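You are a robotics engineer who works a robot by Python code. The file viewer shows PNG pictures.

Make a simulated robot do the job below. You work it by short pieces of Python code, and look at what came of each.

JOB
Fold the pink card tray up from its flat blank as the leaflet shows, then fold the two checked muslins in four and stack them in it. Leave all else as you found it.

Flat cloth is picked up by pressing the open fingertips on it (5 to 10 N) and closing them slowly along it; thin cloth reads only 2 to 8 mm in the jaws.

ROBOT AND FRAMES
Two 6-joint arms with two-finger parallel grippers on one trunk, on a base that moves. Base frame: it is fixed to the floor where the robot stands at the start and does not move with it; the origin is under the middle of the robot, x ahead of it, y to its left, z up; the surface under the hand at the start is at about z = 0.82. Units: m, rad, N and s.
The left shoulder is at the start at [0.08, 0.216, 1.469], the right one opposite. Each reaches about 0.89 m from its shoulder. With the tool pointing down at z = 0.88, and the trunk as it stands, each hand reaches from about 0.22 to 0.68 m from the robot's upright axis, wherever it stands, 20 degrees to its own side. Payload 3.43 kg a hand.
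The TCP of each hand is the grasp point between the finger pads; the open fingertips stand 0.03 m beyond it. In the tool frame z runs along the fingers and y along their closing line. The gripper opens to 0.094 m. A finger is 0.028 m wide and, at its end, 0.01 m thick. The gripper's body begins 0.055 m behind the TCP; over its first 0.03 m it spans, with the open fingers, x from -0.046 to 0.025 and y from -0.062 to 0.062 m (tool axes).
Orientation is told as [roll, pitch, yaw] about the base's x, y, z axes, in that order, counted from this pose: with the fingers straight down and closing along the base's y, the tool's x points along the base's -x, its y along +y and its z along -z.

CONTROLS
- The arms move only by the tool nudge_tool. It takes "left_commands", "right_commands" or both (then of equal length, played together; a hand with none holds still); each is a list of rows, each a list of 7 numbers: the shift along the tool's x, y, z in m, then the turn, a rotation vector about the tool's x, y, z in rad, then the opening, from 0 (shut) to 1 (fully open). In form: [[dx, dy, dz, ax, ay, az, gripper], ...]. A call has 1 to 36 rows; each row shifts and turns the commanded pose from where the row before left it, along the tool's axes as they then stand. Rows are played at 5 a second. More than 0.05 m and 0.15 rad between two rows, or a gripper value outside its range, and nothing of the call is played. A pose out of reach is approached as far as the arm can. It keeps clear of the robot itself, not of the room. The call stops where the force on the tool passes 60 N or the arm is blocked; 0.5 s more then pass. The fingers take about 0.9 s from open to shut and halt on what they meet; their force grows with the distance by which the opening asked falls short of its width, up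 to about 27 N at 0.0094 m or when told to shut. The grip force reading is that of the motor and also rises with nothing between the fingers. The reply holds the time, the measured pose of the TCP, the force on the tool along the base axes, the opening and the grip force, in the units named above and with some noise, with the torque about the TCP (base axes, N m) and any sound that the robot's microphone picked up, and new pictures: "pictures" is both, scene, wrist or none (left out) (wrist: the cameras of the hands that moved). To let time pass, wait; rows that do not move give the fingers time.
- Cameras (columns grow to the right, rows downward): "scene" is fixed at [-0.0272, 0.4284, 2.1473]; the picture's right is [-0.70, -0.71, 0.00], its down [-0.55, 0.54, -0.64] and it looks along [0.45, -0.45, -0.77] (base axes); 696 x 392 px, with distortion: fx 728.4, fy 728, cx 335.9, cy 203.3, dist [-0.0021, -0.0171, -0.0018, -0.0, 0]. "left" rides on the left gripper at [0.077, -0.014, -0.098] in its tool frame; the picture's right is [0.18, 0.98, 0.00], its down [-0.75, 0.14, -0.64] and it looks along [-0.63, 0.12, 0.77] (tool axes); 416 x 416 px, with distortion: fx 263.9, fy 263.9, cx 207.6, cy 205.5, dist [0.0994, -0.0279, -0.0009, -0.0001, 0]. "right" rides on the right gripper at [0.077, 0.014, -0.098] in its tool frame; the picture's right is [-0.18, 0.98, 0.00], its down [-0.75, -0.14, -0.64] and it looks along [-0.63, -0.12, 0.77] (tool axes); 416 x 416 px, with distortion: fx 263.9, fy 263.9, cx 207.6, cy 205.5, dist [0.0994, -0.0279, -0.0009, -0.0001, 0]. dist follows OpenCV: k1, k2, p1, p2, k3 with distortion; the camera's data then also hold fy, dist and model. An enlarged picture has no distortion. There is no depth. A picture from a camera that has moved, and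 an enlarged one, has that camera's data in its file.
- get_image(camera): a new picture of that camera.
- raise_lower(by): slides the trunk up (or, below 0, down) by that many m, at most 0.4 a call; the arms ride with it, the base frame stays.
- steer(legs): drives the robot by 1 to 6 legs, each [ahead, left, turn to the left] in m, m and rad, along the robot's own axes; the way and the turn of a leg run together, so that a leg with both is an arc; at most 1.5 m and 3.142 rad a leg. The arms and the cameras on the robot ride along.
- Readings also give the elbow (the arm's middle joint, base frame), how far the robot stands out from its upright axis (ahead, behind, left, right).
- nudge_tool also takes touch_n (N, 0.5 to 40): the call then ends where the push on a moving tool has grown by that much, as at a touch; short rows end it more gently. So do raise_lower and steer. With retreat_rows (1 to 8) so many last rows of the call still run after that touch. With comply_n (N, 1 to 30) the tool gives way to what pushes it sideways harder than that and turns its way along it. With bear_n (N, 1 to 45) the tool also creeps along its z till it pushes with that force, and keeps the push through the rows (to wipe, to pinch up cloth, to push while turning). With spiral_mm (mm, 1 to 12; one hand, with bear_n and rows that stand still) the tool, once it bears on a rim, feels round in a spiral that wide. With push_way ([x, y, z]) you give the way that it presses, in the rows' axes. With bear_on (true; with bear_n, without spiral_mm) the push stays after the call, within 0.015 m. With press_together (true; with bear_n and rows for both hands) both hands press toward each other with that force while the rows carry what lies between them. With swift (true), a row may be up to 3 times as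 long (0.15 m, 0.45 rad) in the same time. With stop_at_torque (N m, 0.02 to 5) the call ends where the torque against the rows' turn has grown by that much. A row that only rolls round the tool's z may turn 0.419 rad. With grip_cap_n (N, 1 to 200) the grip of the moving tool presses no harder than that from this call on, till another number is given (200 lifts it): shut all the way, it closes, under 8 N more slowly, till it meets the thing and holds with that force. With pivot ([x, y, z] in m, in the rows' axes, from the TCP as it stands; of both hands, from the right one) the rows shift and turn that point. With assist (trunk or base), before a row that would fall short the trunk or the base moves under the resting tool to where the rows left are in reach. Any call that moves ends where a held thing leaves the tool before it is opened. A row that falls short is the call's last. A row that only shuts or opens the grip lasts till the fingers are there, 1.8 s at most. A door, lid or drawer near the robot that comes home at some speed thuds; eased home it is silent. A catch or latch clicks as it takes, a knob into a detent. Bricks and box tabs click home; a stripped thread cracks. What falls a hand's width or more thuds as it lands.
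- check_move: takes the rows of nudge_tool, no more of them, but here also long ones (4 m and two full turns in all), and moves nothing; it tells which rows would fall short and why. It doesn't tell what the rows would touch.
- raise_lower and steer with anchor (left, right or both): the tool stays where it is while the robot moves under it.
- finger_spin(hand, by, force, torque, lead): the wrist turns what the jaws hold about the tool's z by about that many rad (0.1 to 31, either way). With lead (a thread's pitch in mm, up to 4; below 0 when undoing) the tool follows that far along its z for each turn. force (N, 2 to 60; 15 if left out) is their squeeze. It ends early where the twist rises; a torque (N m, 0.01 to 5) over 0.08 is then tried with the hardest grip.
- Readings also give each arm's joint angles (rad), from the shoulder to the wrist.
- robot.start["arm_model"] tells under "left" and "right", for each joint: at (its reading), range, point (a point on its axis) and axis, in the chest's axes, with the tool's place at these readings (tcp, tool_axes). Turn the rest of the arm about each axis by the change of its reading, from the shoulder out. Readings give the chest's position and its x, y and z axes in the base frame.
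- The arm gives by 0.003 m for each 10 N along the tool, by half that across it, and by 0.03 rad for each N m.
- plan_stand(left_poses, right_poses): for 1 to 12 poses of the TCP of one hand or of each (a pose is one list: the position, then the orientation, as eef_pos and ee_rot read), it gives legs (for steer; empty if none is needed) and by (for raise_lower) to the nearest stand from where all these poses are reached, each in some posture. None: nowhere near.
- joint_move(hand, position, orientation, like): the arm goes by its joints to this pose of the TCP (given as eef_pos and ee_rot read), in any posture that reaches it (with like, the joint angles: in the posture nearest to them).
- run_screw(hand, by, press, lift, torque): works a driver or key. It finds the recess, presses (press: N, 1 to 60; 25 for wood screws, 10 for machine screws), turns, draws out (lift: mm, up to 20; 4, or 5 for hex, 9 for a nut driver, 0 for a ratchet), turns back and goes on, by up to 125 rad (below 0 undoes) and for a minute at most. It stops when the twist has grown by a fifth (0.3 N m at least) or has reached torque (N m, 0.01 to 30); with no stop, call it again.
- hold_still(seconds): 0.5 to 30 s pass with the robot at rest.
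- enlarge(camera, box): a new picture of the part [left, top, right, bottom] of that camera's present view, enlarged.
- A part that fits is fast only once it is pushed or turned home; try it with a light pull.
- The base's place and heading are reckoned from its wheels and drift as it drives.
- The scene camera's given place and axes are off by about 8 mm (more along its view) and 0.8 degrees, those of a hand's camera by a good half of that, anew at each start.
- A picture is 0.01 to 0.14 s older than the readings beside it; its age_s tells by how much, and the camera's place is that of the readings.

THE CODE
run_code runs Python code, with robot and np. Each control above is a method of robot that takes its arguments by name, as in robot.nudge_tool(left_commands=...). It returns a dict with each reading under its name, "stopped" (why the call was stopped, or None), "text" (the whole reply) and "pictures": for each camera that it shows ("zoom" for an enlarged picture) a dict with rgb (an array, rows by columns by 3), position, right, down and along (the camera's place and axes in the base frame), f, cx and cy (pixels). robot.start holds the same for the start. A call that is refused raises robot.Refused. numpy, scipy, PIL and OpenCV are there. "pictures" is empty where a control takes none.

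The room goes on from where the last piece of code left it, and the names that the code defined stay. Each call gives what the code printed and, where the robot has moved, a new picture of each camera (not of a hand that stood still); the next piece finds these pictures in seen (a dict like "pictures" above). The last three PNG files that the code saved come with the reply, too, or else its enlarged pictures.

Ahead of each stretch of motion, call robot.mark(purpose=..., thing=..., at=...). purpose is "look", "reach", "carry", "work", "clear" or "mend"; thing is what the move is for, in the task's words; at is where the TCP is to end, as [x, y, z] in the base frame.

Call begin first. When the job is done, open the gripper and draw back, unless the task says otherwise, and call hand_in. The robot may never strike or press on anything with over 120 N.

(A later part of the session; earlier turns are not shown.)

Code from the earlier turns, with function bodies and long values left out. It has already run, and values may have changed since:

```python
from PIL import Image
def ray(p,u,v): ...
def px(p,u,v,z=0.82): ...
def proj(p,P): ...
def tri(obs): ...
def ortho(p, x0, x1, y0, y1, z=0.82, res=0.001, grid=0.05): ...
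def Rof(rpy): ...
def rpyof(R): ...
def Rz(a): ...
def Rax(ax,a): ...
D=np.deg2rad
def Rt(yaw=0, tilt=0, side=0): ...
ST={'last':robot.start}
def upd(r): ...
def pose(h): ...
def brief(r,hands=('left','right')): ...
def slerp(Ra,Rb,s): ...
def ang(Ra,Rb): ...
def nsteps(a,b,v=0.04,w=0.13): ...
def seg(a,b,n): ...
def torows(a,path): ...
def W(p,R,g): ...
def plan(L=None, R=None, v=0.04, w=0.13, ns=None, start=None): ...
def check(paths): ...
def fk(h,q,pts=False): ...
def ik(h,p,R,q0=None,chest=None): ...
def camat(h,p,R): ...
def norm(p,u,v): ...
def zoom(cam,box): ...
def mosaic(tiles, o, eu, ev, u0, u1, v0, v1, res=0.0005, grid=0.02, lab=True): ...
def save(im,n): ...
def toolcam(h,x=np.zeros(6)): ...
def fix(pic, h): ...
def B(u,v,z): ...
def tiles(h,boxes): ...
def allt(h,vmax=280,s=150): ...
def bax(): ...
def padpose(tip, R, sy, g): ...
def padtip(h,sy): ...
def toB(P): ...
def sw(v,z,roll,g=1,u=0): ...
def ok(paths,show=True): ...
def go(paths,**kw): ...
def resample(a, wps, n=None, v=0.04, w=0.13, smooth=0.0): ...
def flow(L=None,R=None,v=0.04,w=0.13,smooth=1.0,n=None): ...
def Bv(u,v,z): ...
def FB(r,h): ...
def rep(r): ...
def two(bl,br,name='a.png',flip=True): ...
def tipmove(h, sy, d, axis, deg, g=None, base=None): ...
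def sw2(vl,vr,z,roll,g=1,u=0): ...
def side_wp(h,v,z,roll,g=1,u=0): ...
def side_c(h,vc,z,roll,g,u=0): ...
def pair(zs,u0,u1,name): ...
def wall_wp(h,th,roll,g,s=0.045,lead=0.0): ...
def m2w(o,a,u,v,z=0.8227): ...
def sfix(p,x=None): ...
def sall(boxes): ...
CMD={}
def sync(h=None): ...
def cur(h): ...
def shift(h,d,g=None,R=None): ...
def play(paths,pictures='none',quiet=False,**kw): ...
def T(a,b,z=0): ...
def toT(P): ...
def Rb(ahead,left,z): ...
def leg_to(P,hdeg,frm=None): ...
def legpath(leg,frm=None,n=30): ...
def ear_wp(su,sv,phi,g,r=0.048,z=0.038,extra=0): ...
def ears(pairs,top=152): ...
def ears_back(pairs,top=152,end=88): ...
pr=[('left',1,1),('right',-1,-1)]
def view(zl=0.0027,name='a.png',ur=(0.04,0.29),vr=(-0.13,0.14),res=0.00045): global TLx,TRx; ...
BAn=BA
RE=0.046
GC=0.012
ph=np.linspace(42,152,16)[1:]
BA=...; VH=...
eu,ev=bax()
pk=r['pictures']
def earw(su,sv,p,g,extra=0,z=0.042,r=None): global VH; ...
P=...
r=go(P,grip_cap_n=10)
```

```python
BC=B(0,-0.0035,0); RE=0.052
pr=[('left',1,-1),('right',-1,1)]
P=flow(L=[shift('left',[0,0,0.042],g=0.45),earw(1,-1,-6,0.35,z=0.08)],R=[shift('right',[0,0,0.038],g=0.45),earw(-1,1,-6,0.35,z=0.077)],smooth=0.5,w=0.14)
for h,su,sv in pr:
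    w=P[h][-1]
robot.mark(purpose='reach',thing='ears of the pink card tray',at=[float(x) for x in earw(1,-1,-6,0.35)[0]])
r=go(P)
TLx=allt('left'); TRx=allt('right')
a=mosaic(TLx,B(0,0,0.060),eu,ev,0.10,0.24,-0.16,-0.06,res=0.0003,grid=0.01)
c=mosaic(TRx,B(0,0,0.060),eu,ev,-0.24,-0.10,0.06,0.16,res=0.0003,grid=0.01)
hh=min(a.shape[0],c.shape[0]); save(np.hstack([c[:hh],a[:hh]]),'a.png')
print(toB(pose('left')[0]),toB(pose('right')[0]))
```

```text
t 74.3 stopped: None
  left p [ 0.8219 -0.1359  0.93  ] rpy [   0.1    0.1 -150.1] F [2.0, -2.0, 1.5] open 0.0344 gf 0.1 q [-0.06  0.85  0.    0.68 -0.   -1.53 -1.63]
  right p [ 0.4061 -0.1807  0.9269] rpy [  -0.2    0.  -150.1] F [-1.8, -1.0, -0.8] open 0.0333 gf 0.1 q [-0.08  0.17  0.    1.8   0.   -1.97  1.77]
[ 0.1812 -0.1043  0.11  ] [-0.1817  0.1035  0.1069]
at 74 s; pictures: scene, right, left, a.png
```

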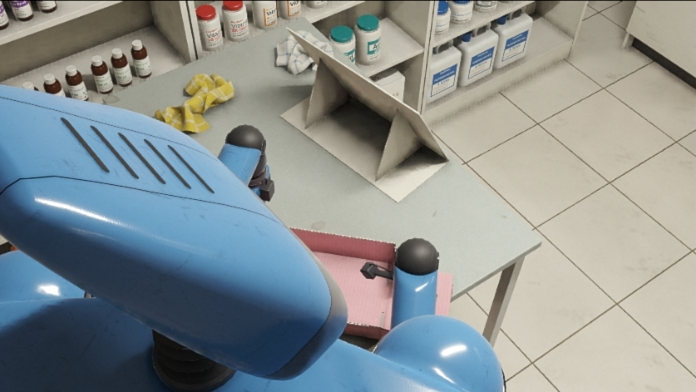

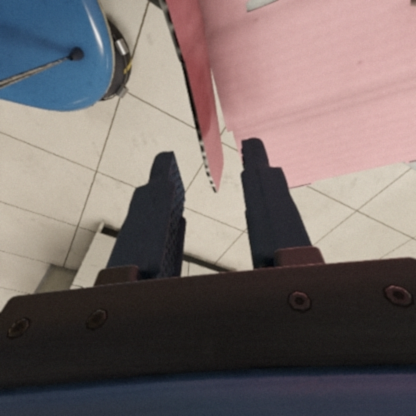

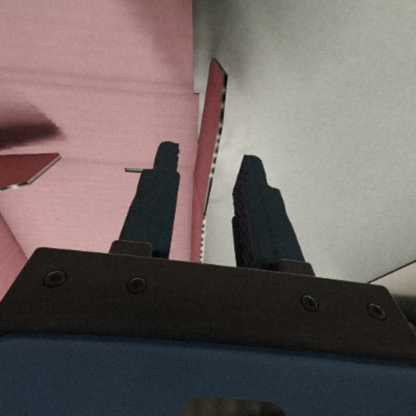

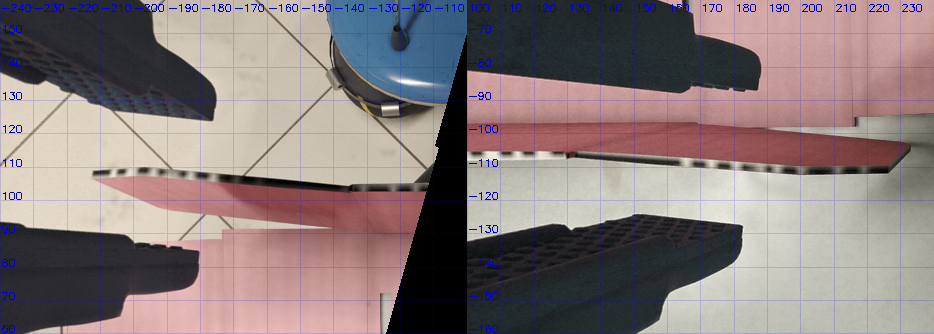

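```python
BC=B(-0.002,-0.0015,0); UH=0.1305
robot.mark(purpose='work',thing='ears of the pink card tray',at=[float(x) for x in earw(1,-1,155,0)[0]])
P={h:seg(cur(h),earw(su,sv,-5,0.2),3)+[earw(su,sv,-4,0.0)]*4 for h,su,sv in pr}
r=go(P)
P={h:[earw(su,sv,p,0.0,1) for p in np.linspace(-4,155,22)[1:]] for h,su,sv in pr}
for h in P: P[h]+=[P[h][-1]]*5
r=go(P,pictures='wrist'); pk=r['pictures']; save(np.hstack([pk['left']['rgb'],pk['right']['rgb']]),'b.png')
if not r['stopped']:
    P={h:[earw(su,sv,p,0.0) for p in np.linspace(155,84,11)[1:]]+[earw(su,sv,84,0.2),earw(su,sv,84,0.35),earw(su,sv,84,0.35)] for h,su,sv in pr}
    r=go(P)
view(zl=0.064,ur=(0.06,0.2),vr=(-0.13,0.13),res=0.00035)
```

```text
t 76.4 stopped: None
  left p [ 0.821  -0.1362  0.8919] rpy [  -0.4    0.1 -148.1] F [-1.4, 2.1, 5.2] open 0.0041 gf 21.1 q [-0.06  0.97  0.    0.32 -0.   -1.3  -1.59]
  right p [ 0.4053 -0.1859  0.8925] rpy [   0.     0.1 -148. ] F [1.7, -2.2, 0.9] open 0.0045 gf 8.0 q [-0.07  0.15  0.    1.71  0.   -1.86  1.72]
t 81.9 stopped: None
  left p [ 0.7262 -0.1727  0.8923] rpy [ 0.3 -0.2 12. ] F [3.2, -0.4, 2.1] open 0.0023 gf 9.4 q [-0.23  0.83  0.    0.61 -0.   -1.44  1.37]
  right p [ 0.5002 -0.1477  0.8933] rpy [-0.2  0.3 12.2] F [-2.2, -2.2, 1.9] open 0.0023 gf 11.2 q [-0.29  0.27  0.    1.55 -0.01 -1.82 -0.86]
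t 85.2 stopped: None
  left p [ 0.7536 -0.1215  0.8917] rpy [ -0.2   0.1 -60.3] F [0.6, 0.7, -0.2] open 0.0324 gf 0.0 q [-0.14  0.65  0.    0.94  0.   -1.59  0.03]
  right p [ 0.4735 -0.1999  0.8918] rpy [  0.    0.  -59.7] F [-3.0, -1.2, -1.4] open 0.0335 gf 0.0 q [-0.17  0.31  0.    1.49  0.   -1.8   0.27]
at 85 s; pictures: scene, right, left, b.png, a.png
```

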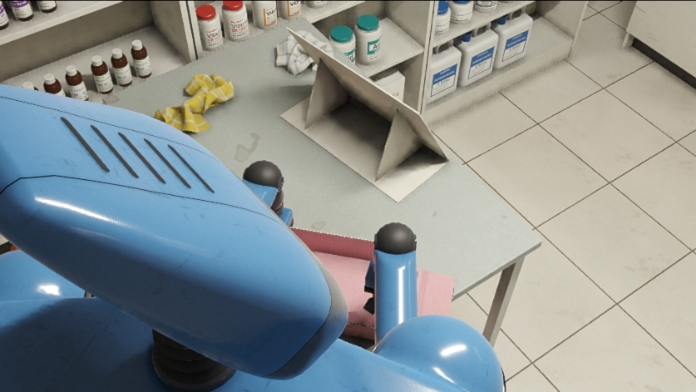

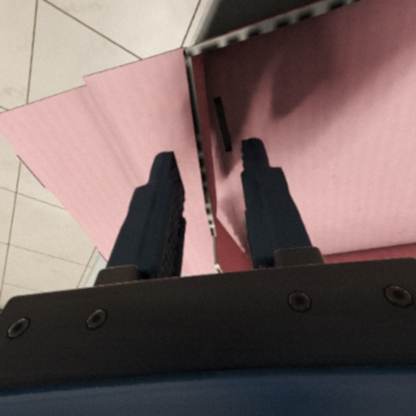

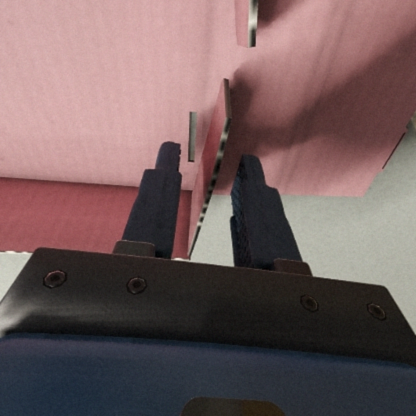

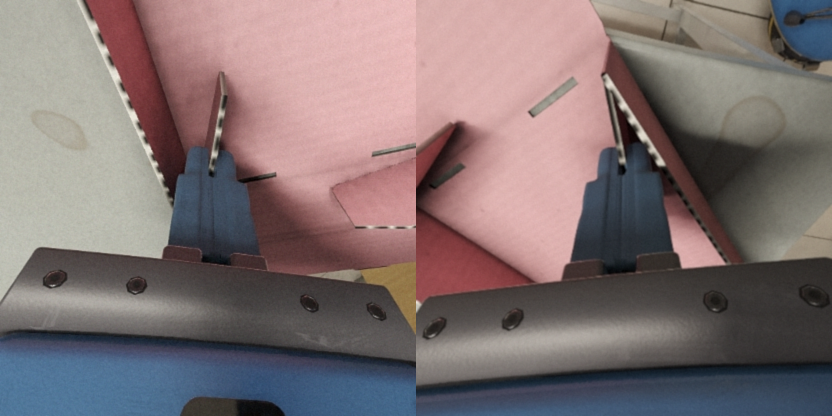

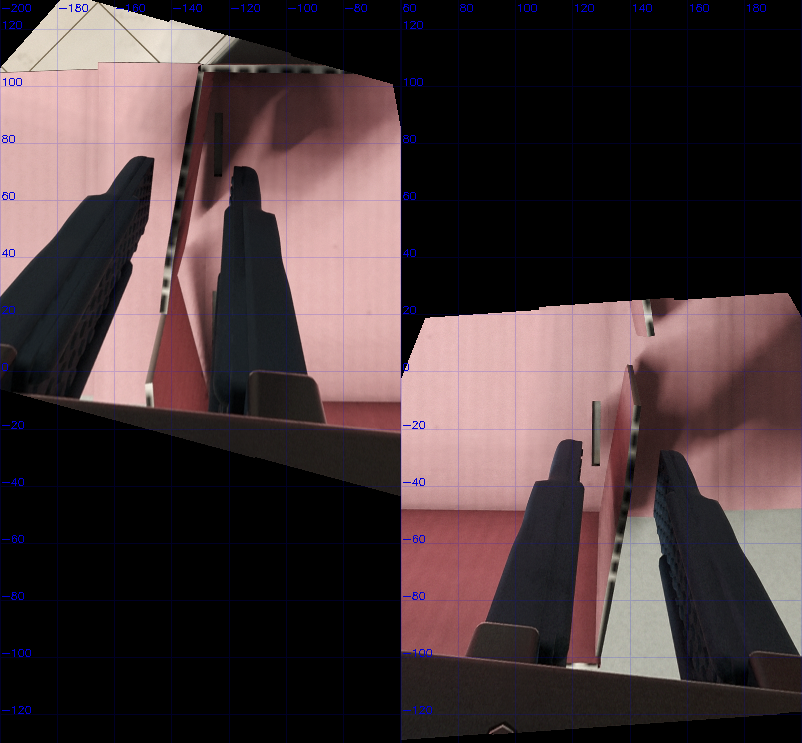

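```python
p,R=pose('left'); t=tiles('left',[(110,130,240,260),(200,130,330,260)])
save(mosaic(t,p+R@np.array([0.014,0,0]),R[:,1],R[:,2],-0.05,0.05,-0.06,0.04,res=0.00015,grid=0.005),'a.png'); print(ST['last']['left_opening'])
```

```text
0.0324
at 85 s; pictures: a.png
```

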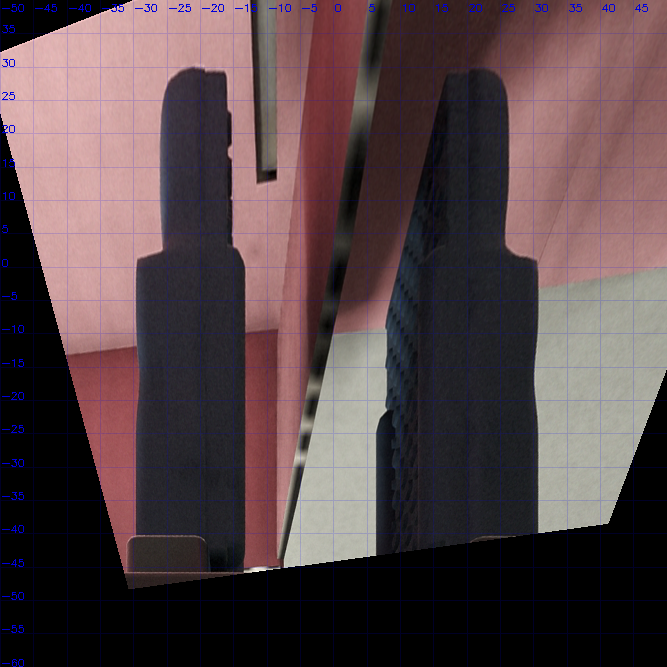

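```python
def e2(a): return np.array([np.cos(D(a)),np.sin(D(a))])
def end_wp(h,I,tau,w,v=0.0):
    # I: (u,z) of the inner pad's tip edge, u outward; tau: lean outward (deg); w: opening
    s=1 if h=='left' else -1
    return padpose(B(s*I[0],v,I[1]),Rt(BA-90,0,-s*tau),-s,w/0.094)
def K2I(K,tau): return np.array(K)+0.0097*e2(-tau)
robot.mark(purpose='reach',thing='end walls of the pink card tray',at=[float(x) for x in end_wp('left',K2I((0.262,-0.014),22),22,0.055)[0]])
tg={h:end_wp(h,K2I((0.272,0.025),22),22,0.055) for h in CMD}
md={h:end_wp(h,(0.17,0.083),5,0.045,v=(-0.035 if h=='left' else 0.035)) for h in CMD}
P=flow(L=[shift('left',[0,0,0.04],g=0.4),md['left'],tg['left']],R=[shift('right',[0,0,0.04],g=0.4),md['right'],tg['right']],smooth=0.5,v=0.03)
r=go(P)
view(ur=(0.12,0.32),vr=(-0.12,0.10),res=0.00035)
```

```text
t 87.6 stopped: None
  left p [0.8707 0.0264 0.8593] rpy [-22.1   0.1 -54.2] F [1.1, -1.2, 1.4] open 0.0535 gf 0.1 q [ 0.33  0.57  0.    0.92  0.36 -1.63 -0.35]
  right p [ 0.3555 -0.3477  0.8587] rpy [ 22.3   0.  -54. ] F [-1.9, -1.4, -1.5] open 0.0535 gf 0.0 q [ 0.35  0.56  0.    0.95  0.37 -1.64 -0.34]
at 88 s; pictures: scene, right, left, a.png
```

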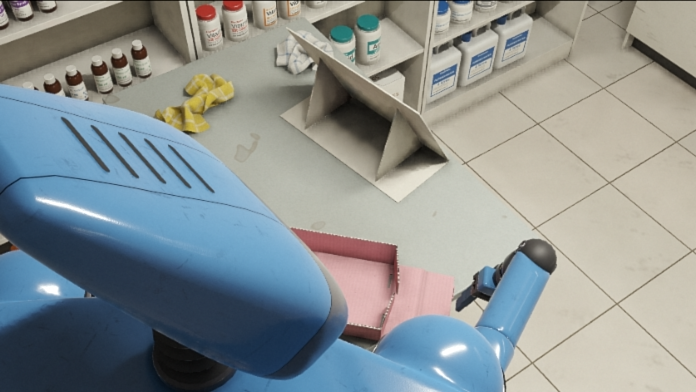

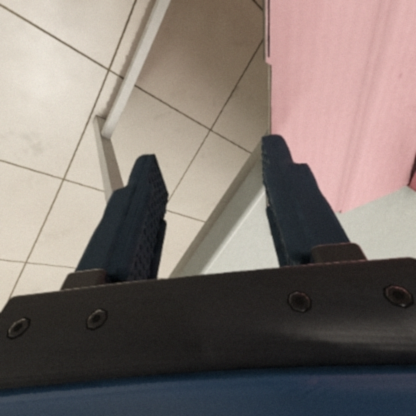

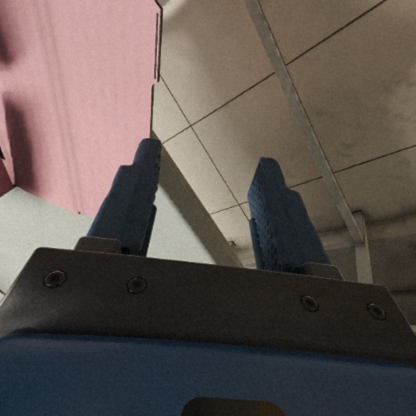

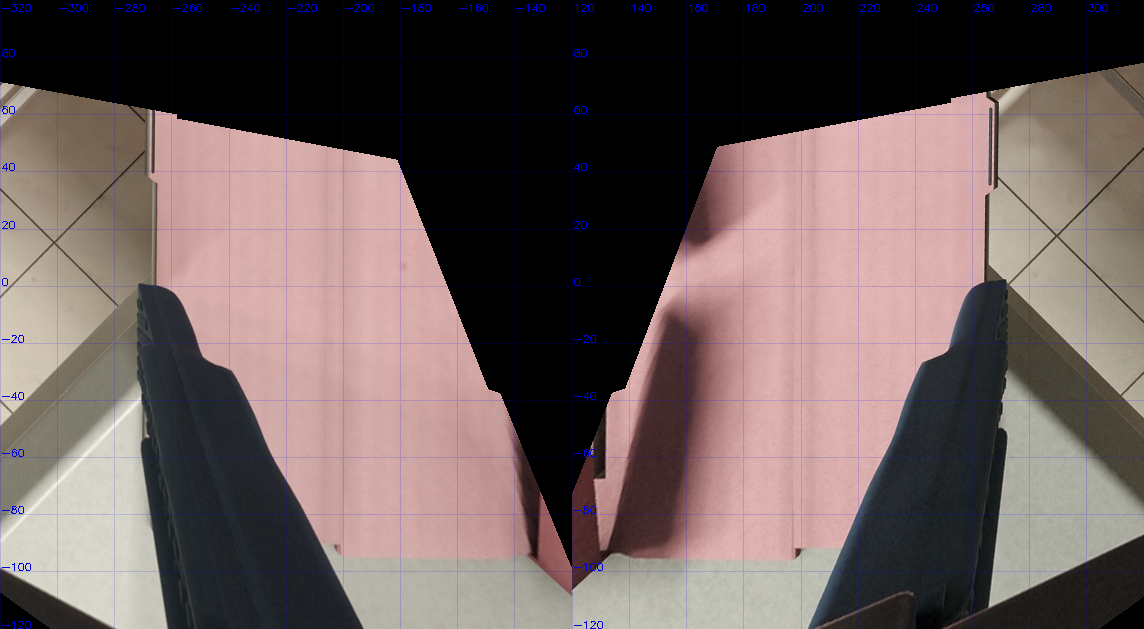

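```python
H1=np.array([0.1325,0.0018]); LO,LS,LI=0.065,0.0073,0.0598
def chain(t1,b):
    H2=H1+LO*e2(t1); H3=H2+LS*e2(t1+b/2); return H2,H3,H3+LI*e2(t1+b)
def outline(tau):
    # finger tip outline relative to I (u,z): pad edge, end face, rounded back, back
    up=e2(90-tau); back=-e2(-tau)
    pts=[(0,0),(0.0055,0)]+[(0.0055+0.0042*np.sin(a),0.0042-0.0042*np.cos(a)) for a in np.linspace(0.2,np.pi/2,6)]
    return np.array([b*back+u*up for b,u in pts])
def Ipos(t1,b,tau,s=0.046,lead=0.0015):
    H2,H3,E=chain(t1,b); al=t1+b; n=e2(al-90); O=outline(tau)
    if al<=90-tau:
        c=E+0.0012*n; K=c-0.014*e2(90-tau)-lead*e2(-tau); return K2I(K,tau)
    d=O@n; k=np.argmin(d)
    wts=np.exp(-(d-d.min())/0.0007); c=(O*wts[:,None]).sum(0)/wts.sum()
    I=H3+s*e2(al)-c; I+=n*(0.0015-lead-((I+O[k]-H3)@n)); return I
SA=[(0,0),(2,3),(5,8),(9,14),(15,21),(22,27),(29,31),(36,34),(43,37),(50,39),(57,41),(64,43),(71,45),(78,47),(84,51),(88,57)]
for t1,b in SA: print(t1,b,(Ipos(t1,b,22)*1000).round(1))
P={}
for h in CMD:
    w=seg(cur(h),end_wp(h,K2I((0.2645,-0.012),22),22,0.055,0.002),3)
    w+=[end_wp(h,Ipos(t1,b,22,lead=0.0015 if t1>0 else 0),22,0.055,0.002) for t1,b in SA[:8]]
    P[h]=w
robot.mark(purpose='work',thing='end walls of the pink card tray',at=[float(x) for x in end_wp('left',Ipos(88,57,22),22,0.055)[0]])
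r=go(P)
sv(zoom('scene',(330,200,530,350)),'a.png')
```

```text
0 0 [267.  -15.5]
2 3 [266.8  -7.5]
5 8 [265.4   4.8]
9 14 [261.6  20.2]
15 21 [253.3  39.9]
22 27 [241.2  58.7]
29 31 [227.9  73.6]
36 34 [213.   82.6]
43 37 [199.3  91.7]
50 39 [185.4  98.8]
57 41 [170.7 103.8]
64 43 [155.6 106.8]
71 45 [140.3 107.8]
78 47 [125.2 106.6]
84 51 [110.9 102.7]
88 57 [99.9 97.1]
t 90.3 stopped: None
  left p [ 0.8142 -0.0113  0.9199] rpy [-21.8   0.1 -54.2] F [2.7, 0.1, 0.6] open 0.0554 gf 0.0 q [ 0.21  0.48  0.    1.26  0.38 -1.82 -0.14]
  right p [ 0.4093 -0.3064  0.92  ] rpy [ 22.1   0.  -54.2] F [-3.6, -2.2, -1.3] open 0.0554 gf 0.1 q [ 0.22  0.47  0.    1.28  0.39 -1.82 -0.13]
Traceback (most recent call last):
  File "code47", line 26, in <module>
    sv(zoom('scene',(330,200,530,350)),'a.png')
    ~~^^^^^^^^^^^^^^^^^^^^^^^^^^^^^^^^^^^^^^^^^
TypeError: 'int' object is not callable
at 90 s; pictures: scene, right, left, 353_zoom.png
```

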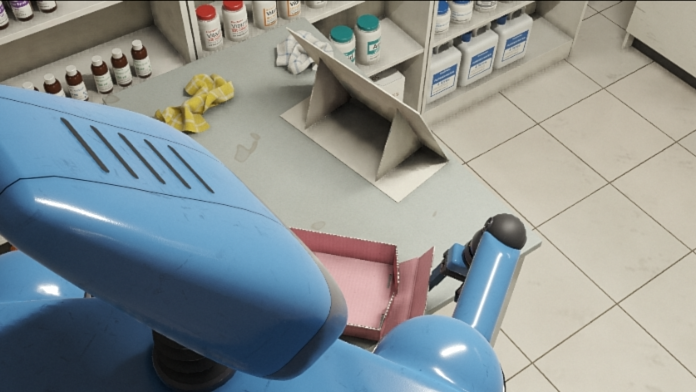

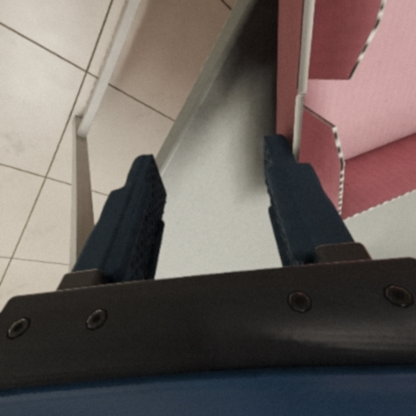

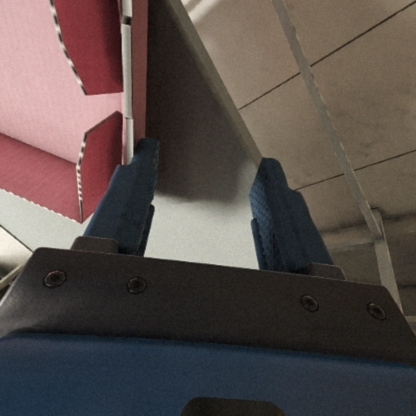

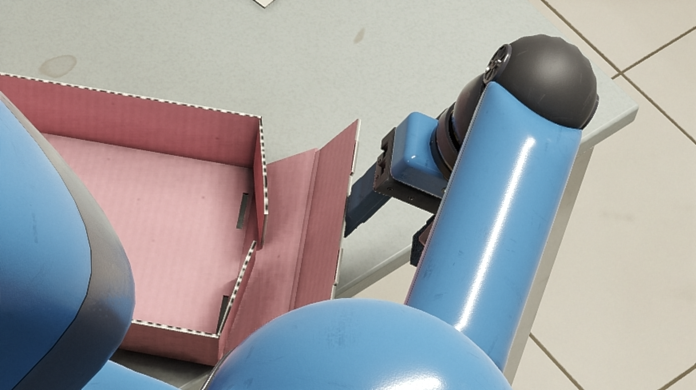

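```python
def svz(p,name): Image.fromarray(p['rgb']).save(name)
P={h:[end_wp(h,Ipos(t1,b,22),22,0.055,0.002) for t1,b in SA[8:]] for h in CMD}
r=go(P)
svz(zoom('scene',(330,200,480,350)),'a.png')
```

```text
t 92.3 stopped: None
  left p [ 0.7235 -0.0776  0.9347] rpy [-21.7   0.1 -54.3] F [4.2, -0.4, 3.6] open 0.0553 gf 0.1 q [-0.01  0.45  0.    1.36  0.39 -1.8   0.09]
  right p [ 0.5007 -0.2399  0.9345] rpy [ 21.9   0.  -54.3] F [-5.0, -5.1, -1.2] open 0.0553 gf 0.1 q [ 0.    0.44  0.    1.38  0.39 -1.8   0.1 ]
at 92 s; pictures: scene, right, left, a.png
```

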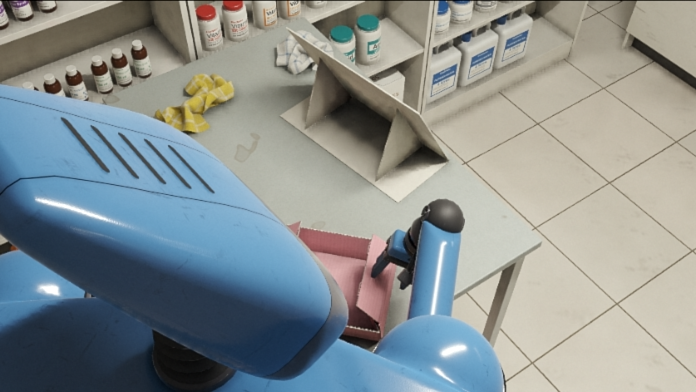

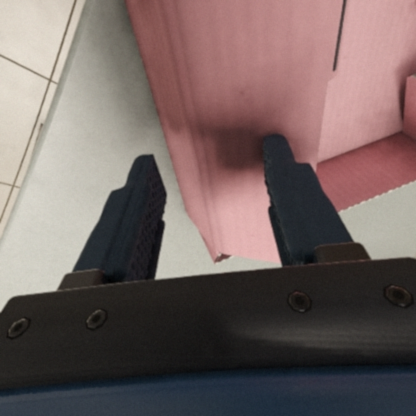

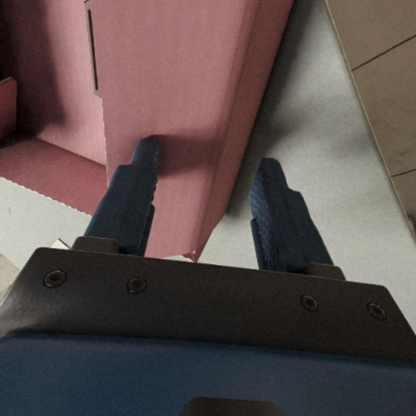

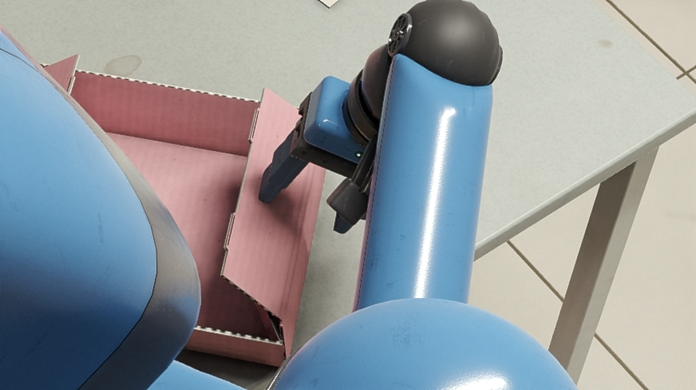

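```python
view(zl=0.001,ur=(0.04,0.18),vr=(-0.13,0.10),res=0.00035,name='a.png')
a=mosaic(TLx,B(0,0,0.068),eu,ev,0.04,0.18,-0.13,0.10,res=0.00035,grid=0.01); c=mosaic(TRx,B(0,0,0.068),eu,ev,-0.18,-0.04,-0.13,0.10,res=0.00035,grid=0.01)
save(np.hstack([c,a]),'b.png')
print(toB(TLx[0]['position']),toB(TRx[0]['position']))
```

```text
[0.1605 0.0816 0.2108] [-0.1601  0.0762  0.2031]
at 92 s; pictures: a.png, b.png
```

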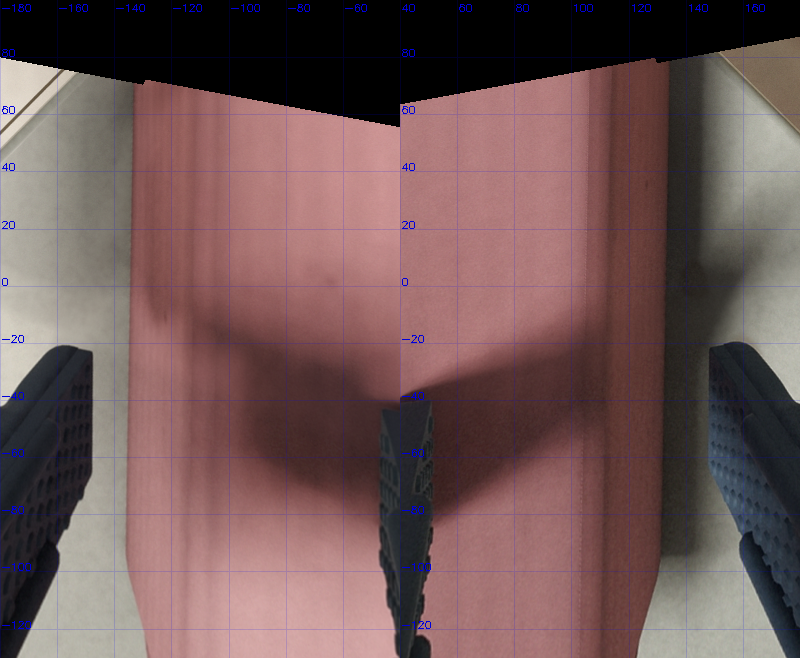

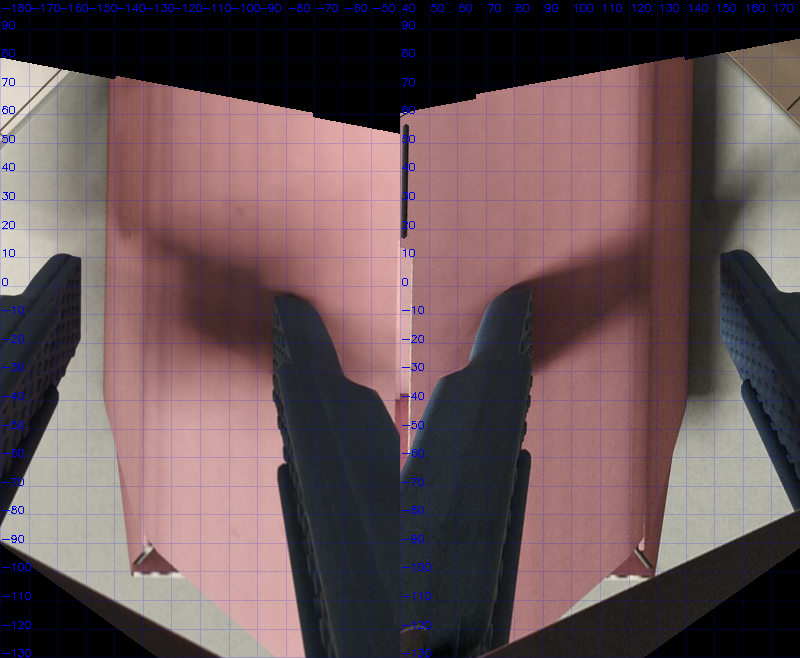

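```python
BC=B(-0.0011,0,0); BA-=0.85; eu,ev=bax()
H1=np.array([0.1320,0.0018])
SB=[(66,22),(77,22),(88,22),(99,21),(110,18),(120,14),(130,10),(139,6),(147,3),(154,1)]
def stageB(b,tau,gap=0.001,s=0.046):
    I=Ipos(90,b,tau,s=s,lead=0.001); w=(0.1334+gap-I[0])/np.cos(D(tau)); return I,w
for b,tau in SB:
    I,w=stageB(b,tau); print(b,(I*1000).round(1),round(w*1000,1),'outer z',round((I[1]-w*np.sin(D(tau)))*1000,1))
P={h:[] for h in CMD}
for b,tau in SB:
    I,w=stageB(b,tau); w=max(w,0.055) if b<80 else w
    for h in P: P[h].append(end_wp(h,I,tau,w,0.001))
P={h:[x for a,b_ in zip([cur(h)]+P[h][:-1],P[h]) for x in seg(a,b_,2)] for h in P}
robot.mark(purpose='work',thing='inner walls of the pink card tray',at=[float(x) for x in P['left'][-1][0]])
r=go(P,grip_cap_n=200)
svz(zoom('scene',(330,200,480,350)),'a.png')
```

```text
66 [91.  90.2] 46.8 outer z 72.6
77 [85.1 82.8] 53.2 outer z 62.9
88 [81.6 74.1] 56.9 outer z 52.8
99 [81.1 64.9] 57.1 outer z 44.4
110 [82.7 55.7] 54.4 outer z 38.9
120 [85.6 47.9] 50.3 outer z 35.7
130 [89.8 40.7] 45.3 outer z 32.9
139 [94.6 35. ] 40.0 outer z 30.8
147 [99.5 30.6] 34.9 outer z 28.7
154 [104.3  27.3] 30.1 outer z 26.8
t 96.8 stopped: None
  left p [ 0.7036 -0.0939  0.9116] rpy [ -5.4  -1.6 -54.9] F [-7.9, -6.3, 56.7] open 0.0428 gf 26.8 q [-0.17  0.49  0.    1.25  0.09 -1.71  0.16]
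  right p [ 0.5191 -0.2247  0.9116] rpy [  5.2  -1.4 -55. ] F [5.2, 5.3, 54.9] open 0.0427 gf 27.1 q [-0.16  0.47  0.    1.28  0.09 -1.72  0.2 ]
at 98 s; pictures: scene, right, left, a.png
```

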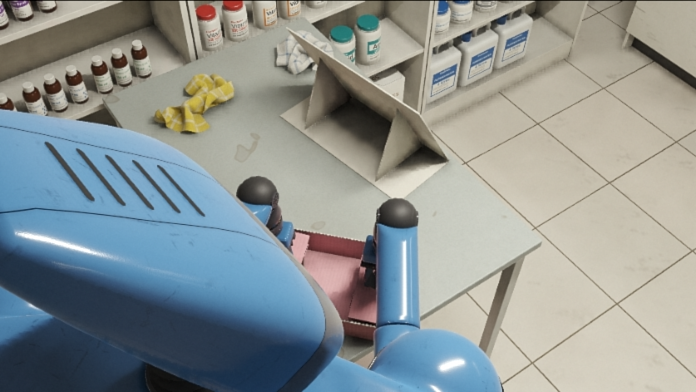

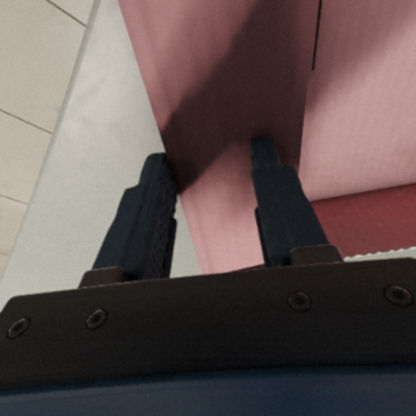

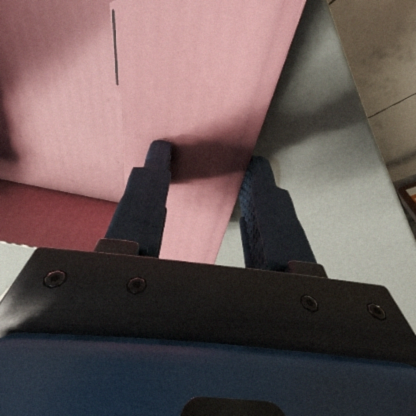

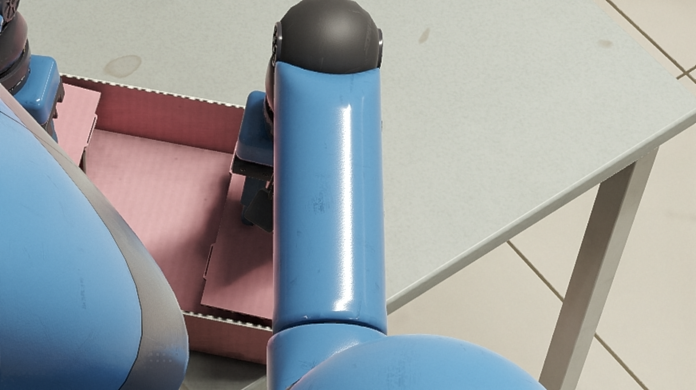

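```python
print(ST['last']['text'])
zs=zoom('scene',(335,270,405,345)); zs2=zoom('scene',(345,215,415,275))
print(toB(padtip('left',-1)),toB(padtip('left',1)),toB(padtip('right',1)),toB(padtip('right',-1)))
robot.mark(purpose='mend',thing='inner walls of the pink card tray',at=[float(x) for x in end_wp('left',stageB(90,18)[0],18,0.058)[0]])
P={}
for h in CMD:
    I,w=stageB(90,14); P[h]=seg(cur(h),end_wp(h,I+[0.002,0],14,0.056,0.001),5)
r=play(P)
svz(zs,'a.png'); svz(zs2,'b.png'); svz(zoom('scene',(335,270,405,345)),'c.png')
```

```text
t: 96.8
left_eef_pos: [0.7036, -0.0939, 0.9116]
left_ee_rot: [-0.094, -0.028, -0.958]
left_ft_force: [-7.9, -6.3, 56.7]
left_ft_torque: [-0.52, 2.25, 0.01]
left_opening: 0.0428
left_grip_force: 26.8
left_joint angles: [-0.168, 0.492, 0.0, 1.246, 0.091, -1.707, 0.157]
left_elbow: [0.579, 0.197, 1.093]
right_eef_pos: [0.5191, -0.2247, 0.9116]
right_ee_rot: [0.091, -0.024, -0.96]
right_ft_force: [5.2, 5.3, 54.9]
right_ft_torque: [1.81, -1.82, -0.44]
right_opening: 0.0427
right_grip_force: 27.1
right_joint angles: [-0.155, 0.473, 0.0, 1.276, 0.089, -1.721, 0.195]
right_elbow: [0.281, -0.017, 1.089]
left joints allow a turn about the tool's z of: [3.142, -2.793]
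right joints allow a turn about the tool's z of: [2.793, -3.142]
trunk travel left (down, up): [-0.726, 0.114]
robot x, y, heading: [0.2639, 0.3181, -0.937]
stands out: [0.63, 0.39, 0.36, 0.35]
chest position: [0.257, 0.3273, 1.3944]
chest axes: [[0.5943, -0.8042, 0.0121], [0.8042, 0.5943, -0.0002], [-0.007, 0.0098, 0.9999]]
[0.089  0.0015 0.0638] [0.1316 0.0014 0.0597] [-0.089   0.0007  0.0637] [-0.1316  0.0007  0.0598]
t 102.2 stopped: None
  left p [ 0.7088 -0.0914  0.9174] rpy [-14.   0. -55.] F [-0.3, -0.7, 2.0] open 0.0565 gf 0.4 q [-0.1   0.46  0.    1.31  0.25 -1.76  0.12]
  right p [ 0.515  -0.2288  0.9174] rpy [ 14.1  -0.1 -54.7] F [-2.3, -1.1, 2.5] open 0.0556 gf 0.2 q [-0.08  0.44  0.    1.35  0.25 -1.76  0.16]
at 102 s; pictures: scene, right, left, a.png, b.png, c.png
```

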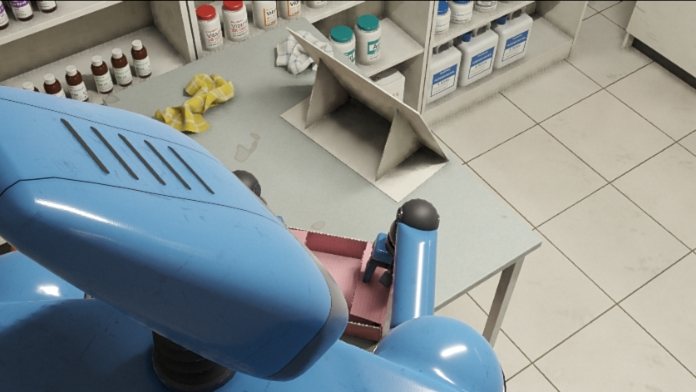

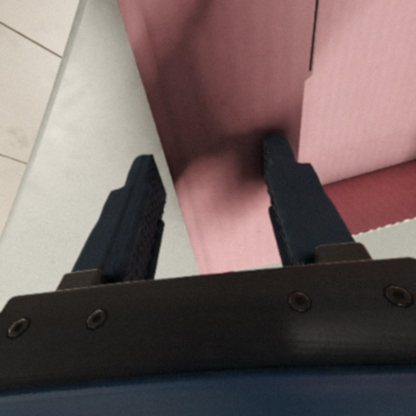

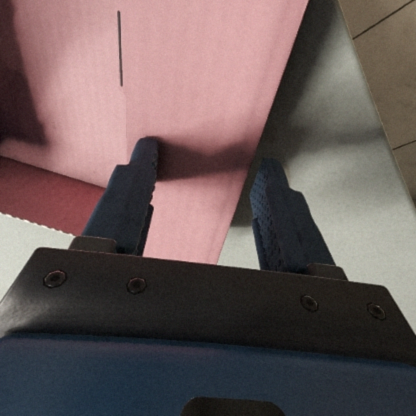

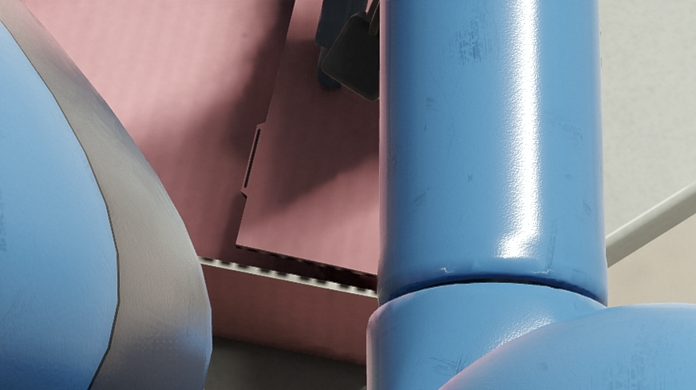

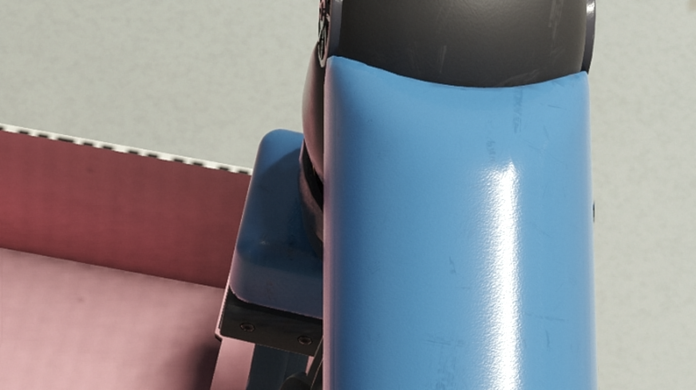

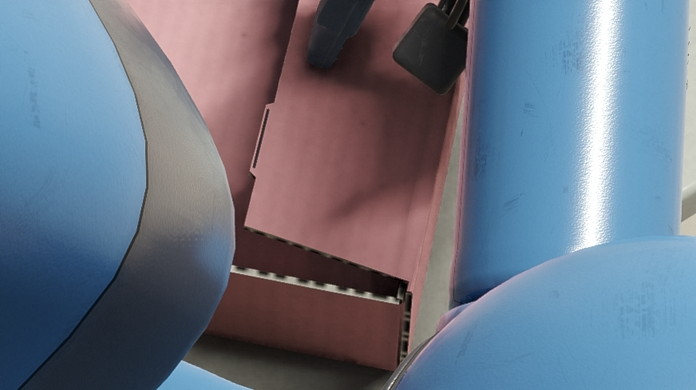

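```python
def br(im,g=0.7): return (255*(im/255.)**g).astype(np.uint8)
save(br(zoom('scene',(362,308,398,344))['rgb']),'a.png'); save(br(zoom('scene',(285,222,325,262))['rgb']),'b.png')
save(br(zoom('scene',(350,225,400,275))['rgb']),'c.png')
```

```text
at 102 s; pictures: a.png, b.png, c.png
```

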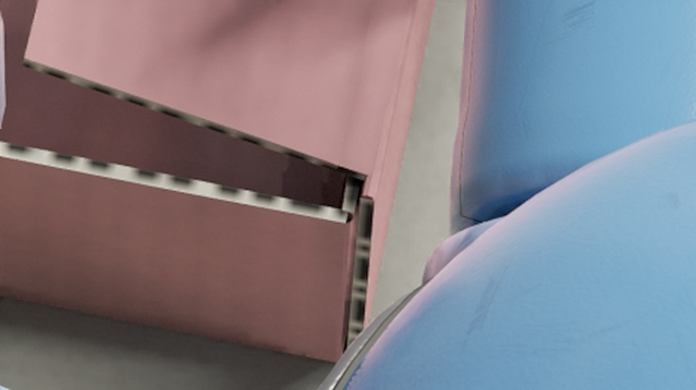

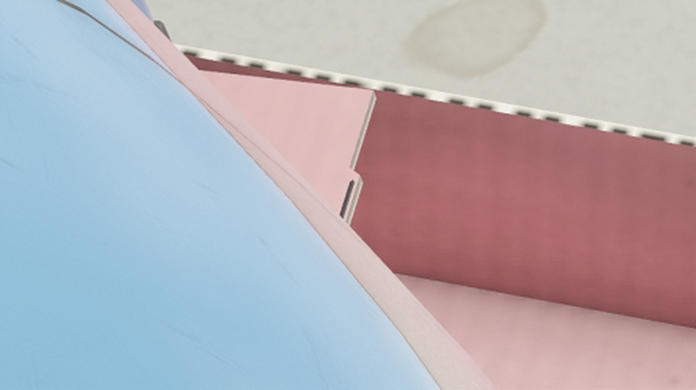

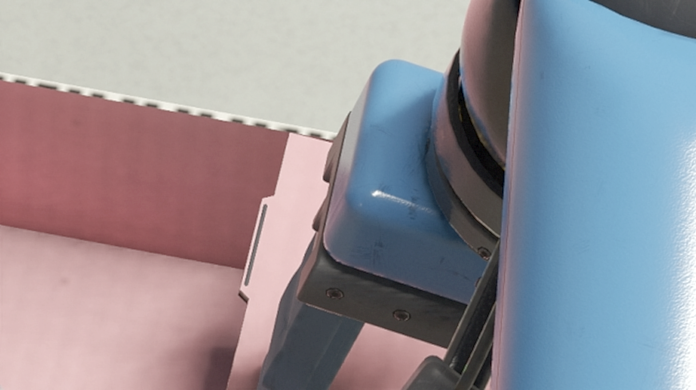

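```python
P={}
for h in CMD:
    P[h]=[end_wp(h,stageB(b,20)[0],20,0.060,0.001) for b in (90,94,98,101,104,107,110,113)]
robot.mark(purpose='mend',thing='inner walls of the pink card tray',at=[float(x) for x in P['left'][-1][0]])
r=go(P,touch_n=9)
print(toB(padtip('left',-1)),toB(padtip('left',1)),toB(padtip('right',1)),toB(padtip('right',-1)))
save(br(zoom('scene',(355,300,400,345))['rgb']),'a.png'); save(br(zoom('scene',(285,222,325,262))['rgb']),'b.png')
```

```text
t 104.3 stopped: None
  left p [ 0.7115 -0.0897  0.8919] rpy [-20.1  -0.2 -55. ] F [0.6, -1.2, 3.0] open 0.0598 gf 0.6 q [-0.05  0.46  0.    1.23  0.35 -1.66  0.06]
  right p [ 0.5122 -0.2307  0.8924] rpy [ 20.    0.  -54.7] F [-3.7, -1.6, 2.4] open 0.0599 gf 0.3 q [-0.04  0.43  0.    1.27  0.35 -1.67  0.1 ]
[0.0836 0.0012 0.054 ] [0.1398 0.0011 0.0334] [-0.0837  0.0006  0.0545] [-0.14    0.0004  0.034 ]
at 104 s; pictures: scene, right, left, a.png, b.png
```

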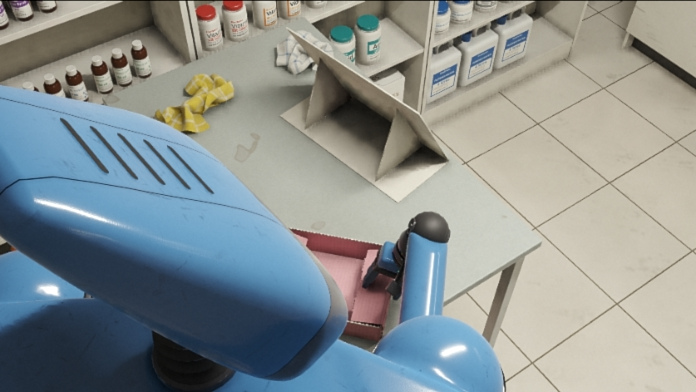

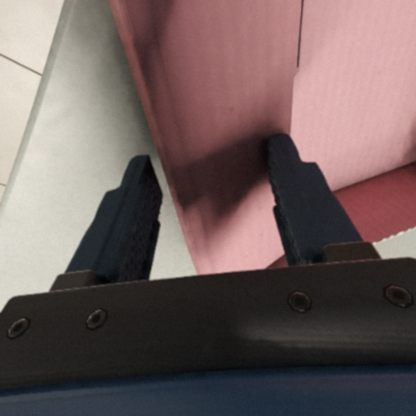

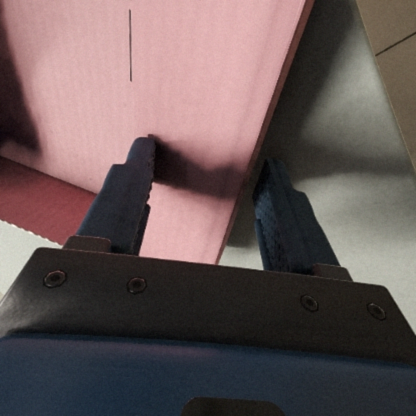

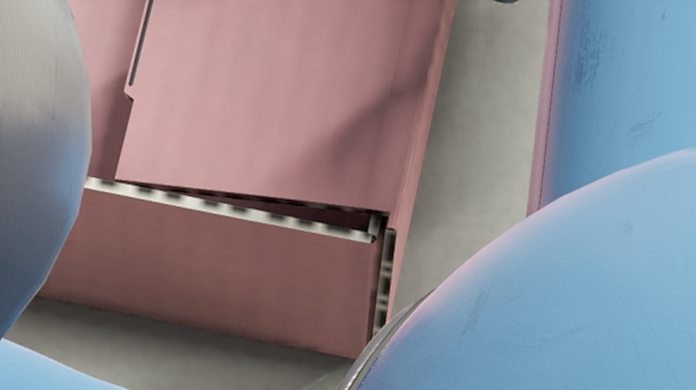

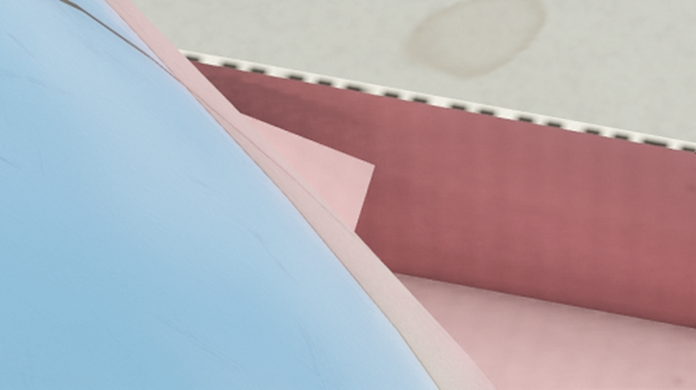

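```python
SB=[(119,18,0.005),(125,15,0.0045),(131,12,0.004),(137,9,0.004),(143,7,0.0035),(149,5,0.003),(154,3,0.003),(158,2,0.0025)]
P={h:[] for h in CMD}
for b,tau,gap in SB:
    I,w=stageB(b,tau,gap)
    for h in P: P[h].append(end_wp(h,I,tau,w,0.001))
robot.mark(purpose='work',thing='inner walls of the pink card tray',at=[float(x) for x in P['left'][-1][0]])
r=go(P,touch_n=12)
print(toB(padtip('left',-1)),toB(padtip('left',1)),toB(padtip('right',1)),toB(padtip('right',-1)))
save(br(zoom('scene',(330,230,420,345))['rgb']),'a.png')
```

```text
t 106.4 stopped: None
  left p [ 0.7124 -0.0893  0.8769] rpy [ -2.3  -0.1 -55.2] F [2.6, -1.5, 4.6] open 0.0281 gf 4.8 q [-0.17  0.48  0.    1.19  0.04 -1.66  0.15]
  right p [ 0.5115 -0.2307  0.8769] rpy [  2.   -0.1 -54.9] F [-1.9, -0.5, 5.4] open 0.0295 gf 1.4 q [-0.16  0.45  0.    1.23  0.04 -1.67  0.19]
[0.1077 0.001  0.0275] [0.1358 0.0009 0.0264] [-0.1069  0.0008  0.0274] [-0.1364  0.0008  0.0264]
at 107 s; pictures: scene, right, left, a.png
```

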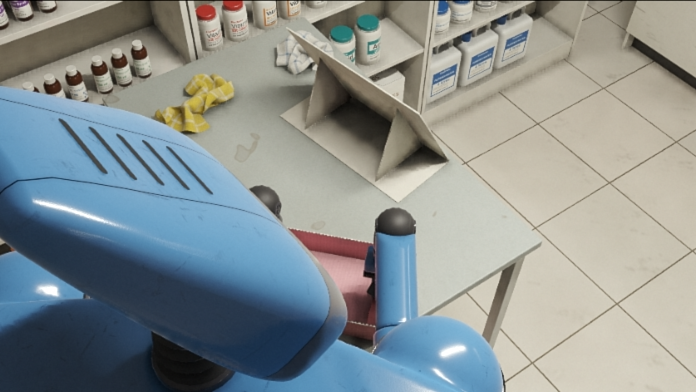

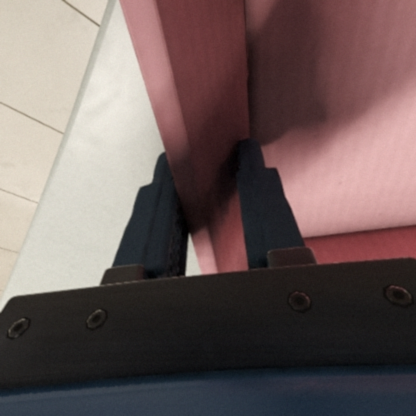

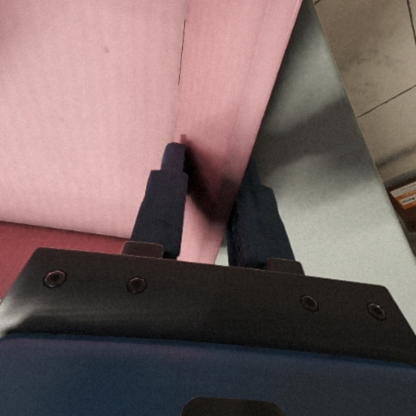

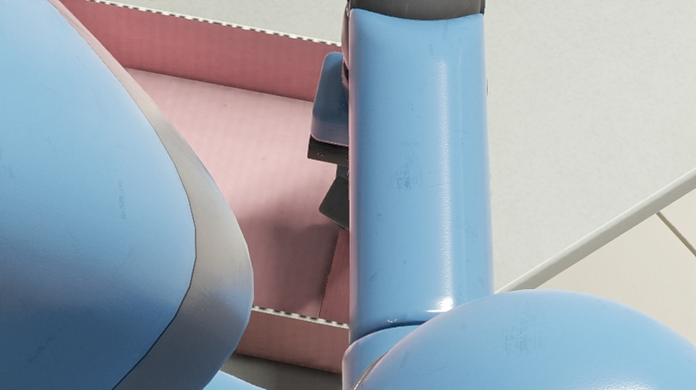

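```python
P={h:[] for h in CMD}
for I,tau,w in [((0.110,0.023),1.5,0.0255),((0.113,0.019),1,0.022),((0.116,0.016),0.5,0.0185),((0.119,0.014),0,0.015),((0.1215,0.013),0,0.0122),((0.1215,0.013),0,0.0122),((0.1245,0.013),0,0.0062)]+[((0.1245,0.013),0,0.0062)]*4:
    for h in P: P[h].append(end_wp(h,I,tau,w,0.001))
robot.mark(purpose='work',thing='tabs of the pink card tray',at=[float(x) for x in P['left'][-1][0]])
r=go(P,touch_n=20); print(r['text'])
a=zoom('left',(140,0,300,160))['rgb']; b=zoom('right',(130,0,290,160))['rgb']; save(br(np.hstack([a,b])),'a.png')
```

```text
t 109.0 stopped: None
  left p [ 0.7137 -0.088   0.8732] rpy [ -1.8  -0.3 -55.2] F [-2.7, -3.2, 19.8] open 0.0236 gf 24.6 q [-0.17  0.48  0.    1.16  0.03 -1.64  0.14]
  right p [ 0.5099 -0.2319  0.8737] rpy [  1.9   0.  -55. ] F [4.4, 3.8, 18.7] open 0.0232 gf 24.5 q [-0.16  0.46  0.    1.19  0.03 -1.65  0.18]
t: 109.0
left_eef_pos: [0.7137, -0.088, 0.8732]
left_ee_rot: [-0.031, -0.005, -0.963]
left_ft_force: [-2.7, -3.2, 19.8]
left_mean force: [-2.85, -3.38, 20.11]
left_ft_torque: [-0.5, 1.12, -0.07]
left_opening: 0.0236
left_grip_force: 24.6
left_joint angles: [-0.171, 0.482, 0.0, 1.161, 0.031, -1.635, 0.145]
left_elbow: [0.577, 0.199, 1.09]
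right_eef_pos: [0.5099, -0.2319, 0.8737]
right_ee_rot: [0.033, 0.0, -0.96]
right_ft_force: [4.4, 3.8, 18.7]
right_mean force: [4.57, 3.91, 18.89]
right_ft_torque: [0.99, -0.85, -0.18]
right_opening: 0.0232
right_grip_force: 24.5
right_joint angles: [-0.155, 0.463, 0.0, 1.194, 0.033, -1.653, 0.185]
right_elbow: [0.279, -0.014, 1.086]
left joints allow a turn about the tool's z of: [3.142, -2.793]
right joints allow a turn about the tool's z of: [2.793, -3.142]
trunk travel left (down, up): [-0.726, 0.114]
robot x, y, heading: [0.2639, 0.3182, -0.937]
stands out: [0.64, 0.39, 0.36, 0.35]
chest position: [0.2635, 0.3188, 1.3942]
chest axes: [[0.5943, -0.8042, 0.0037], [0.8042, 0.5943, -0.0003], [-0.002, 0.0031, 1.0]]
at 109 s; pictures: scene, right, left, a.png
```

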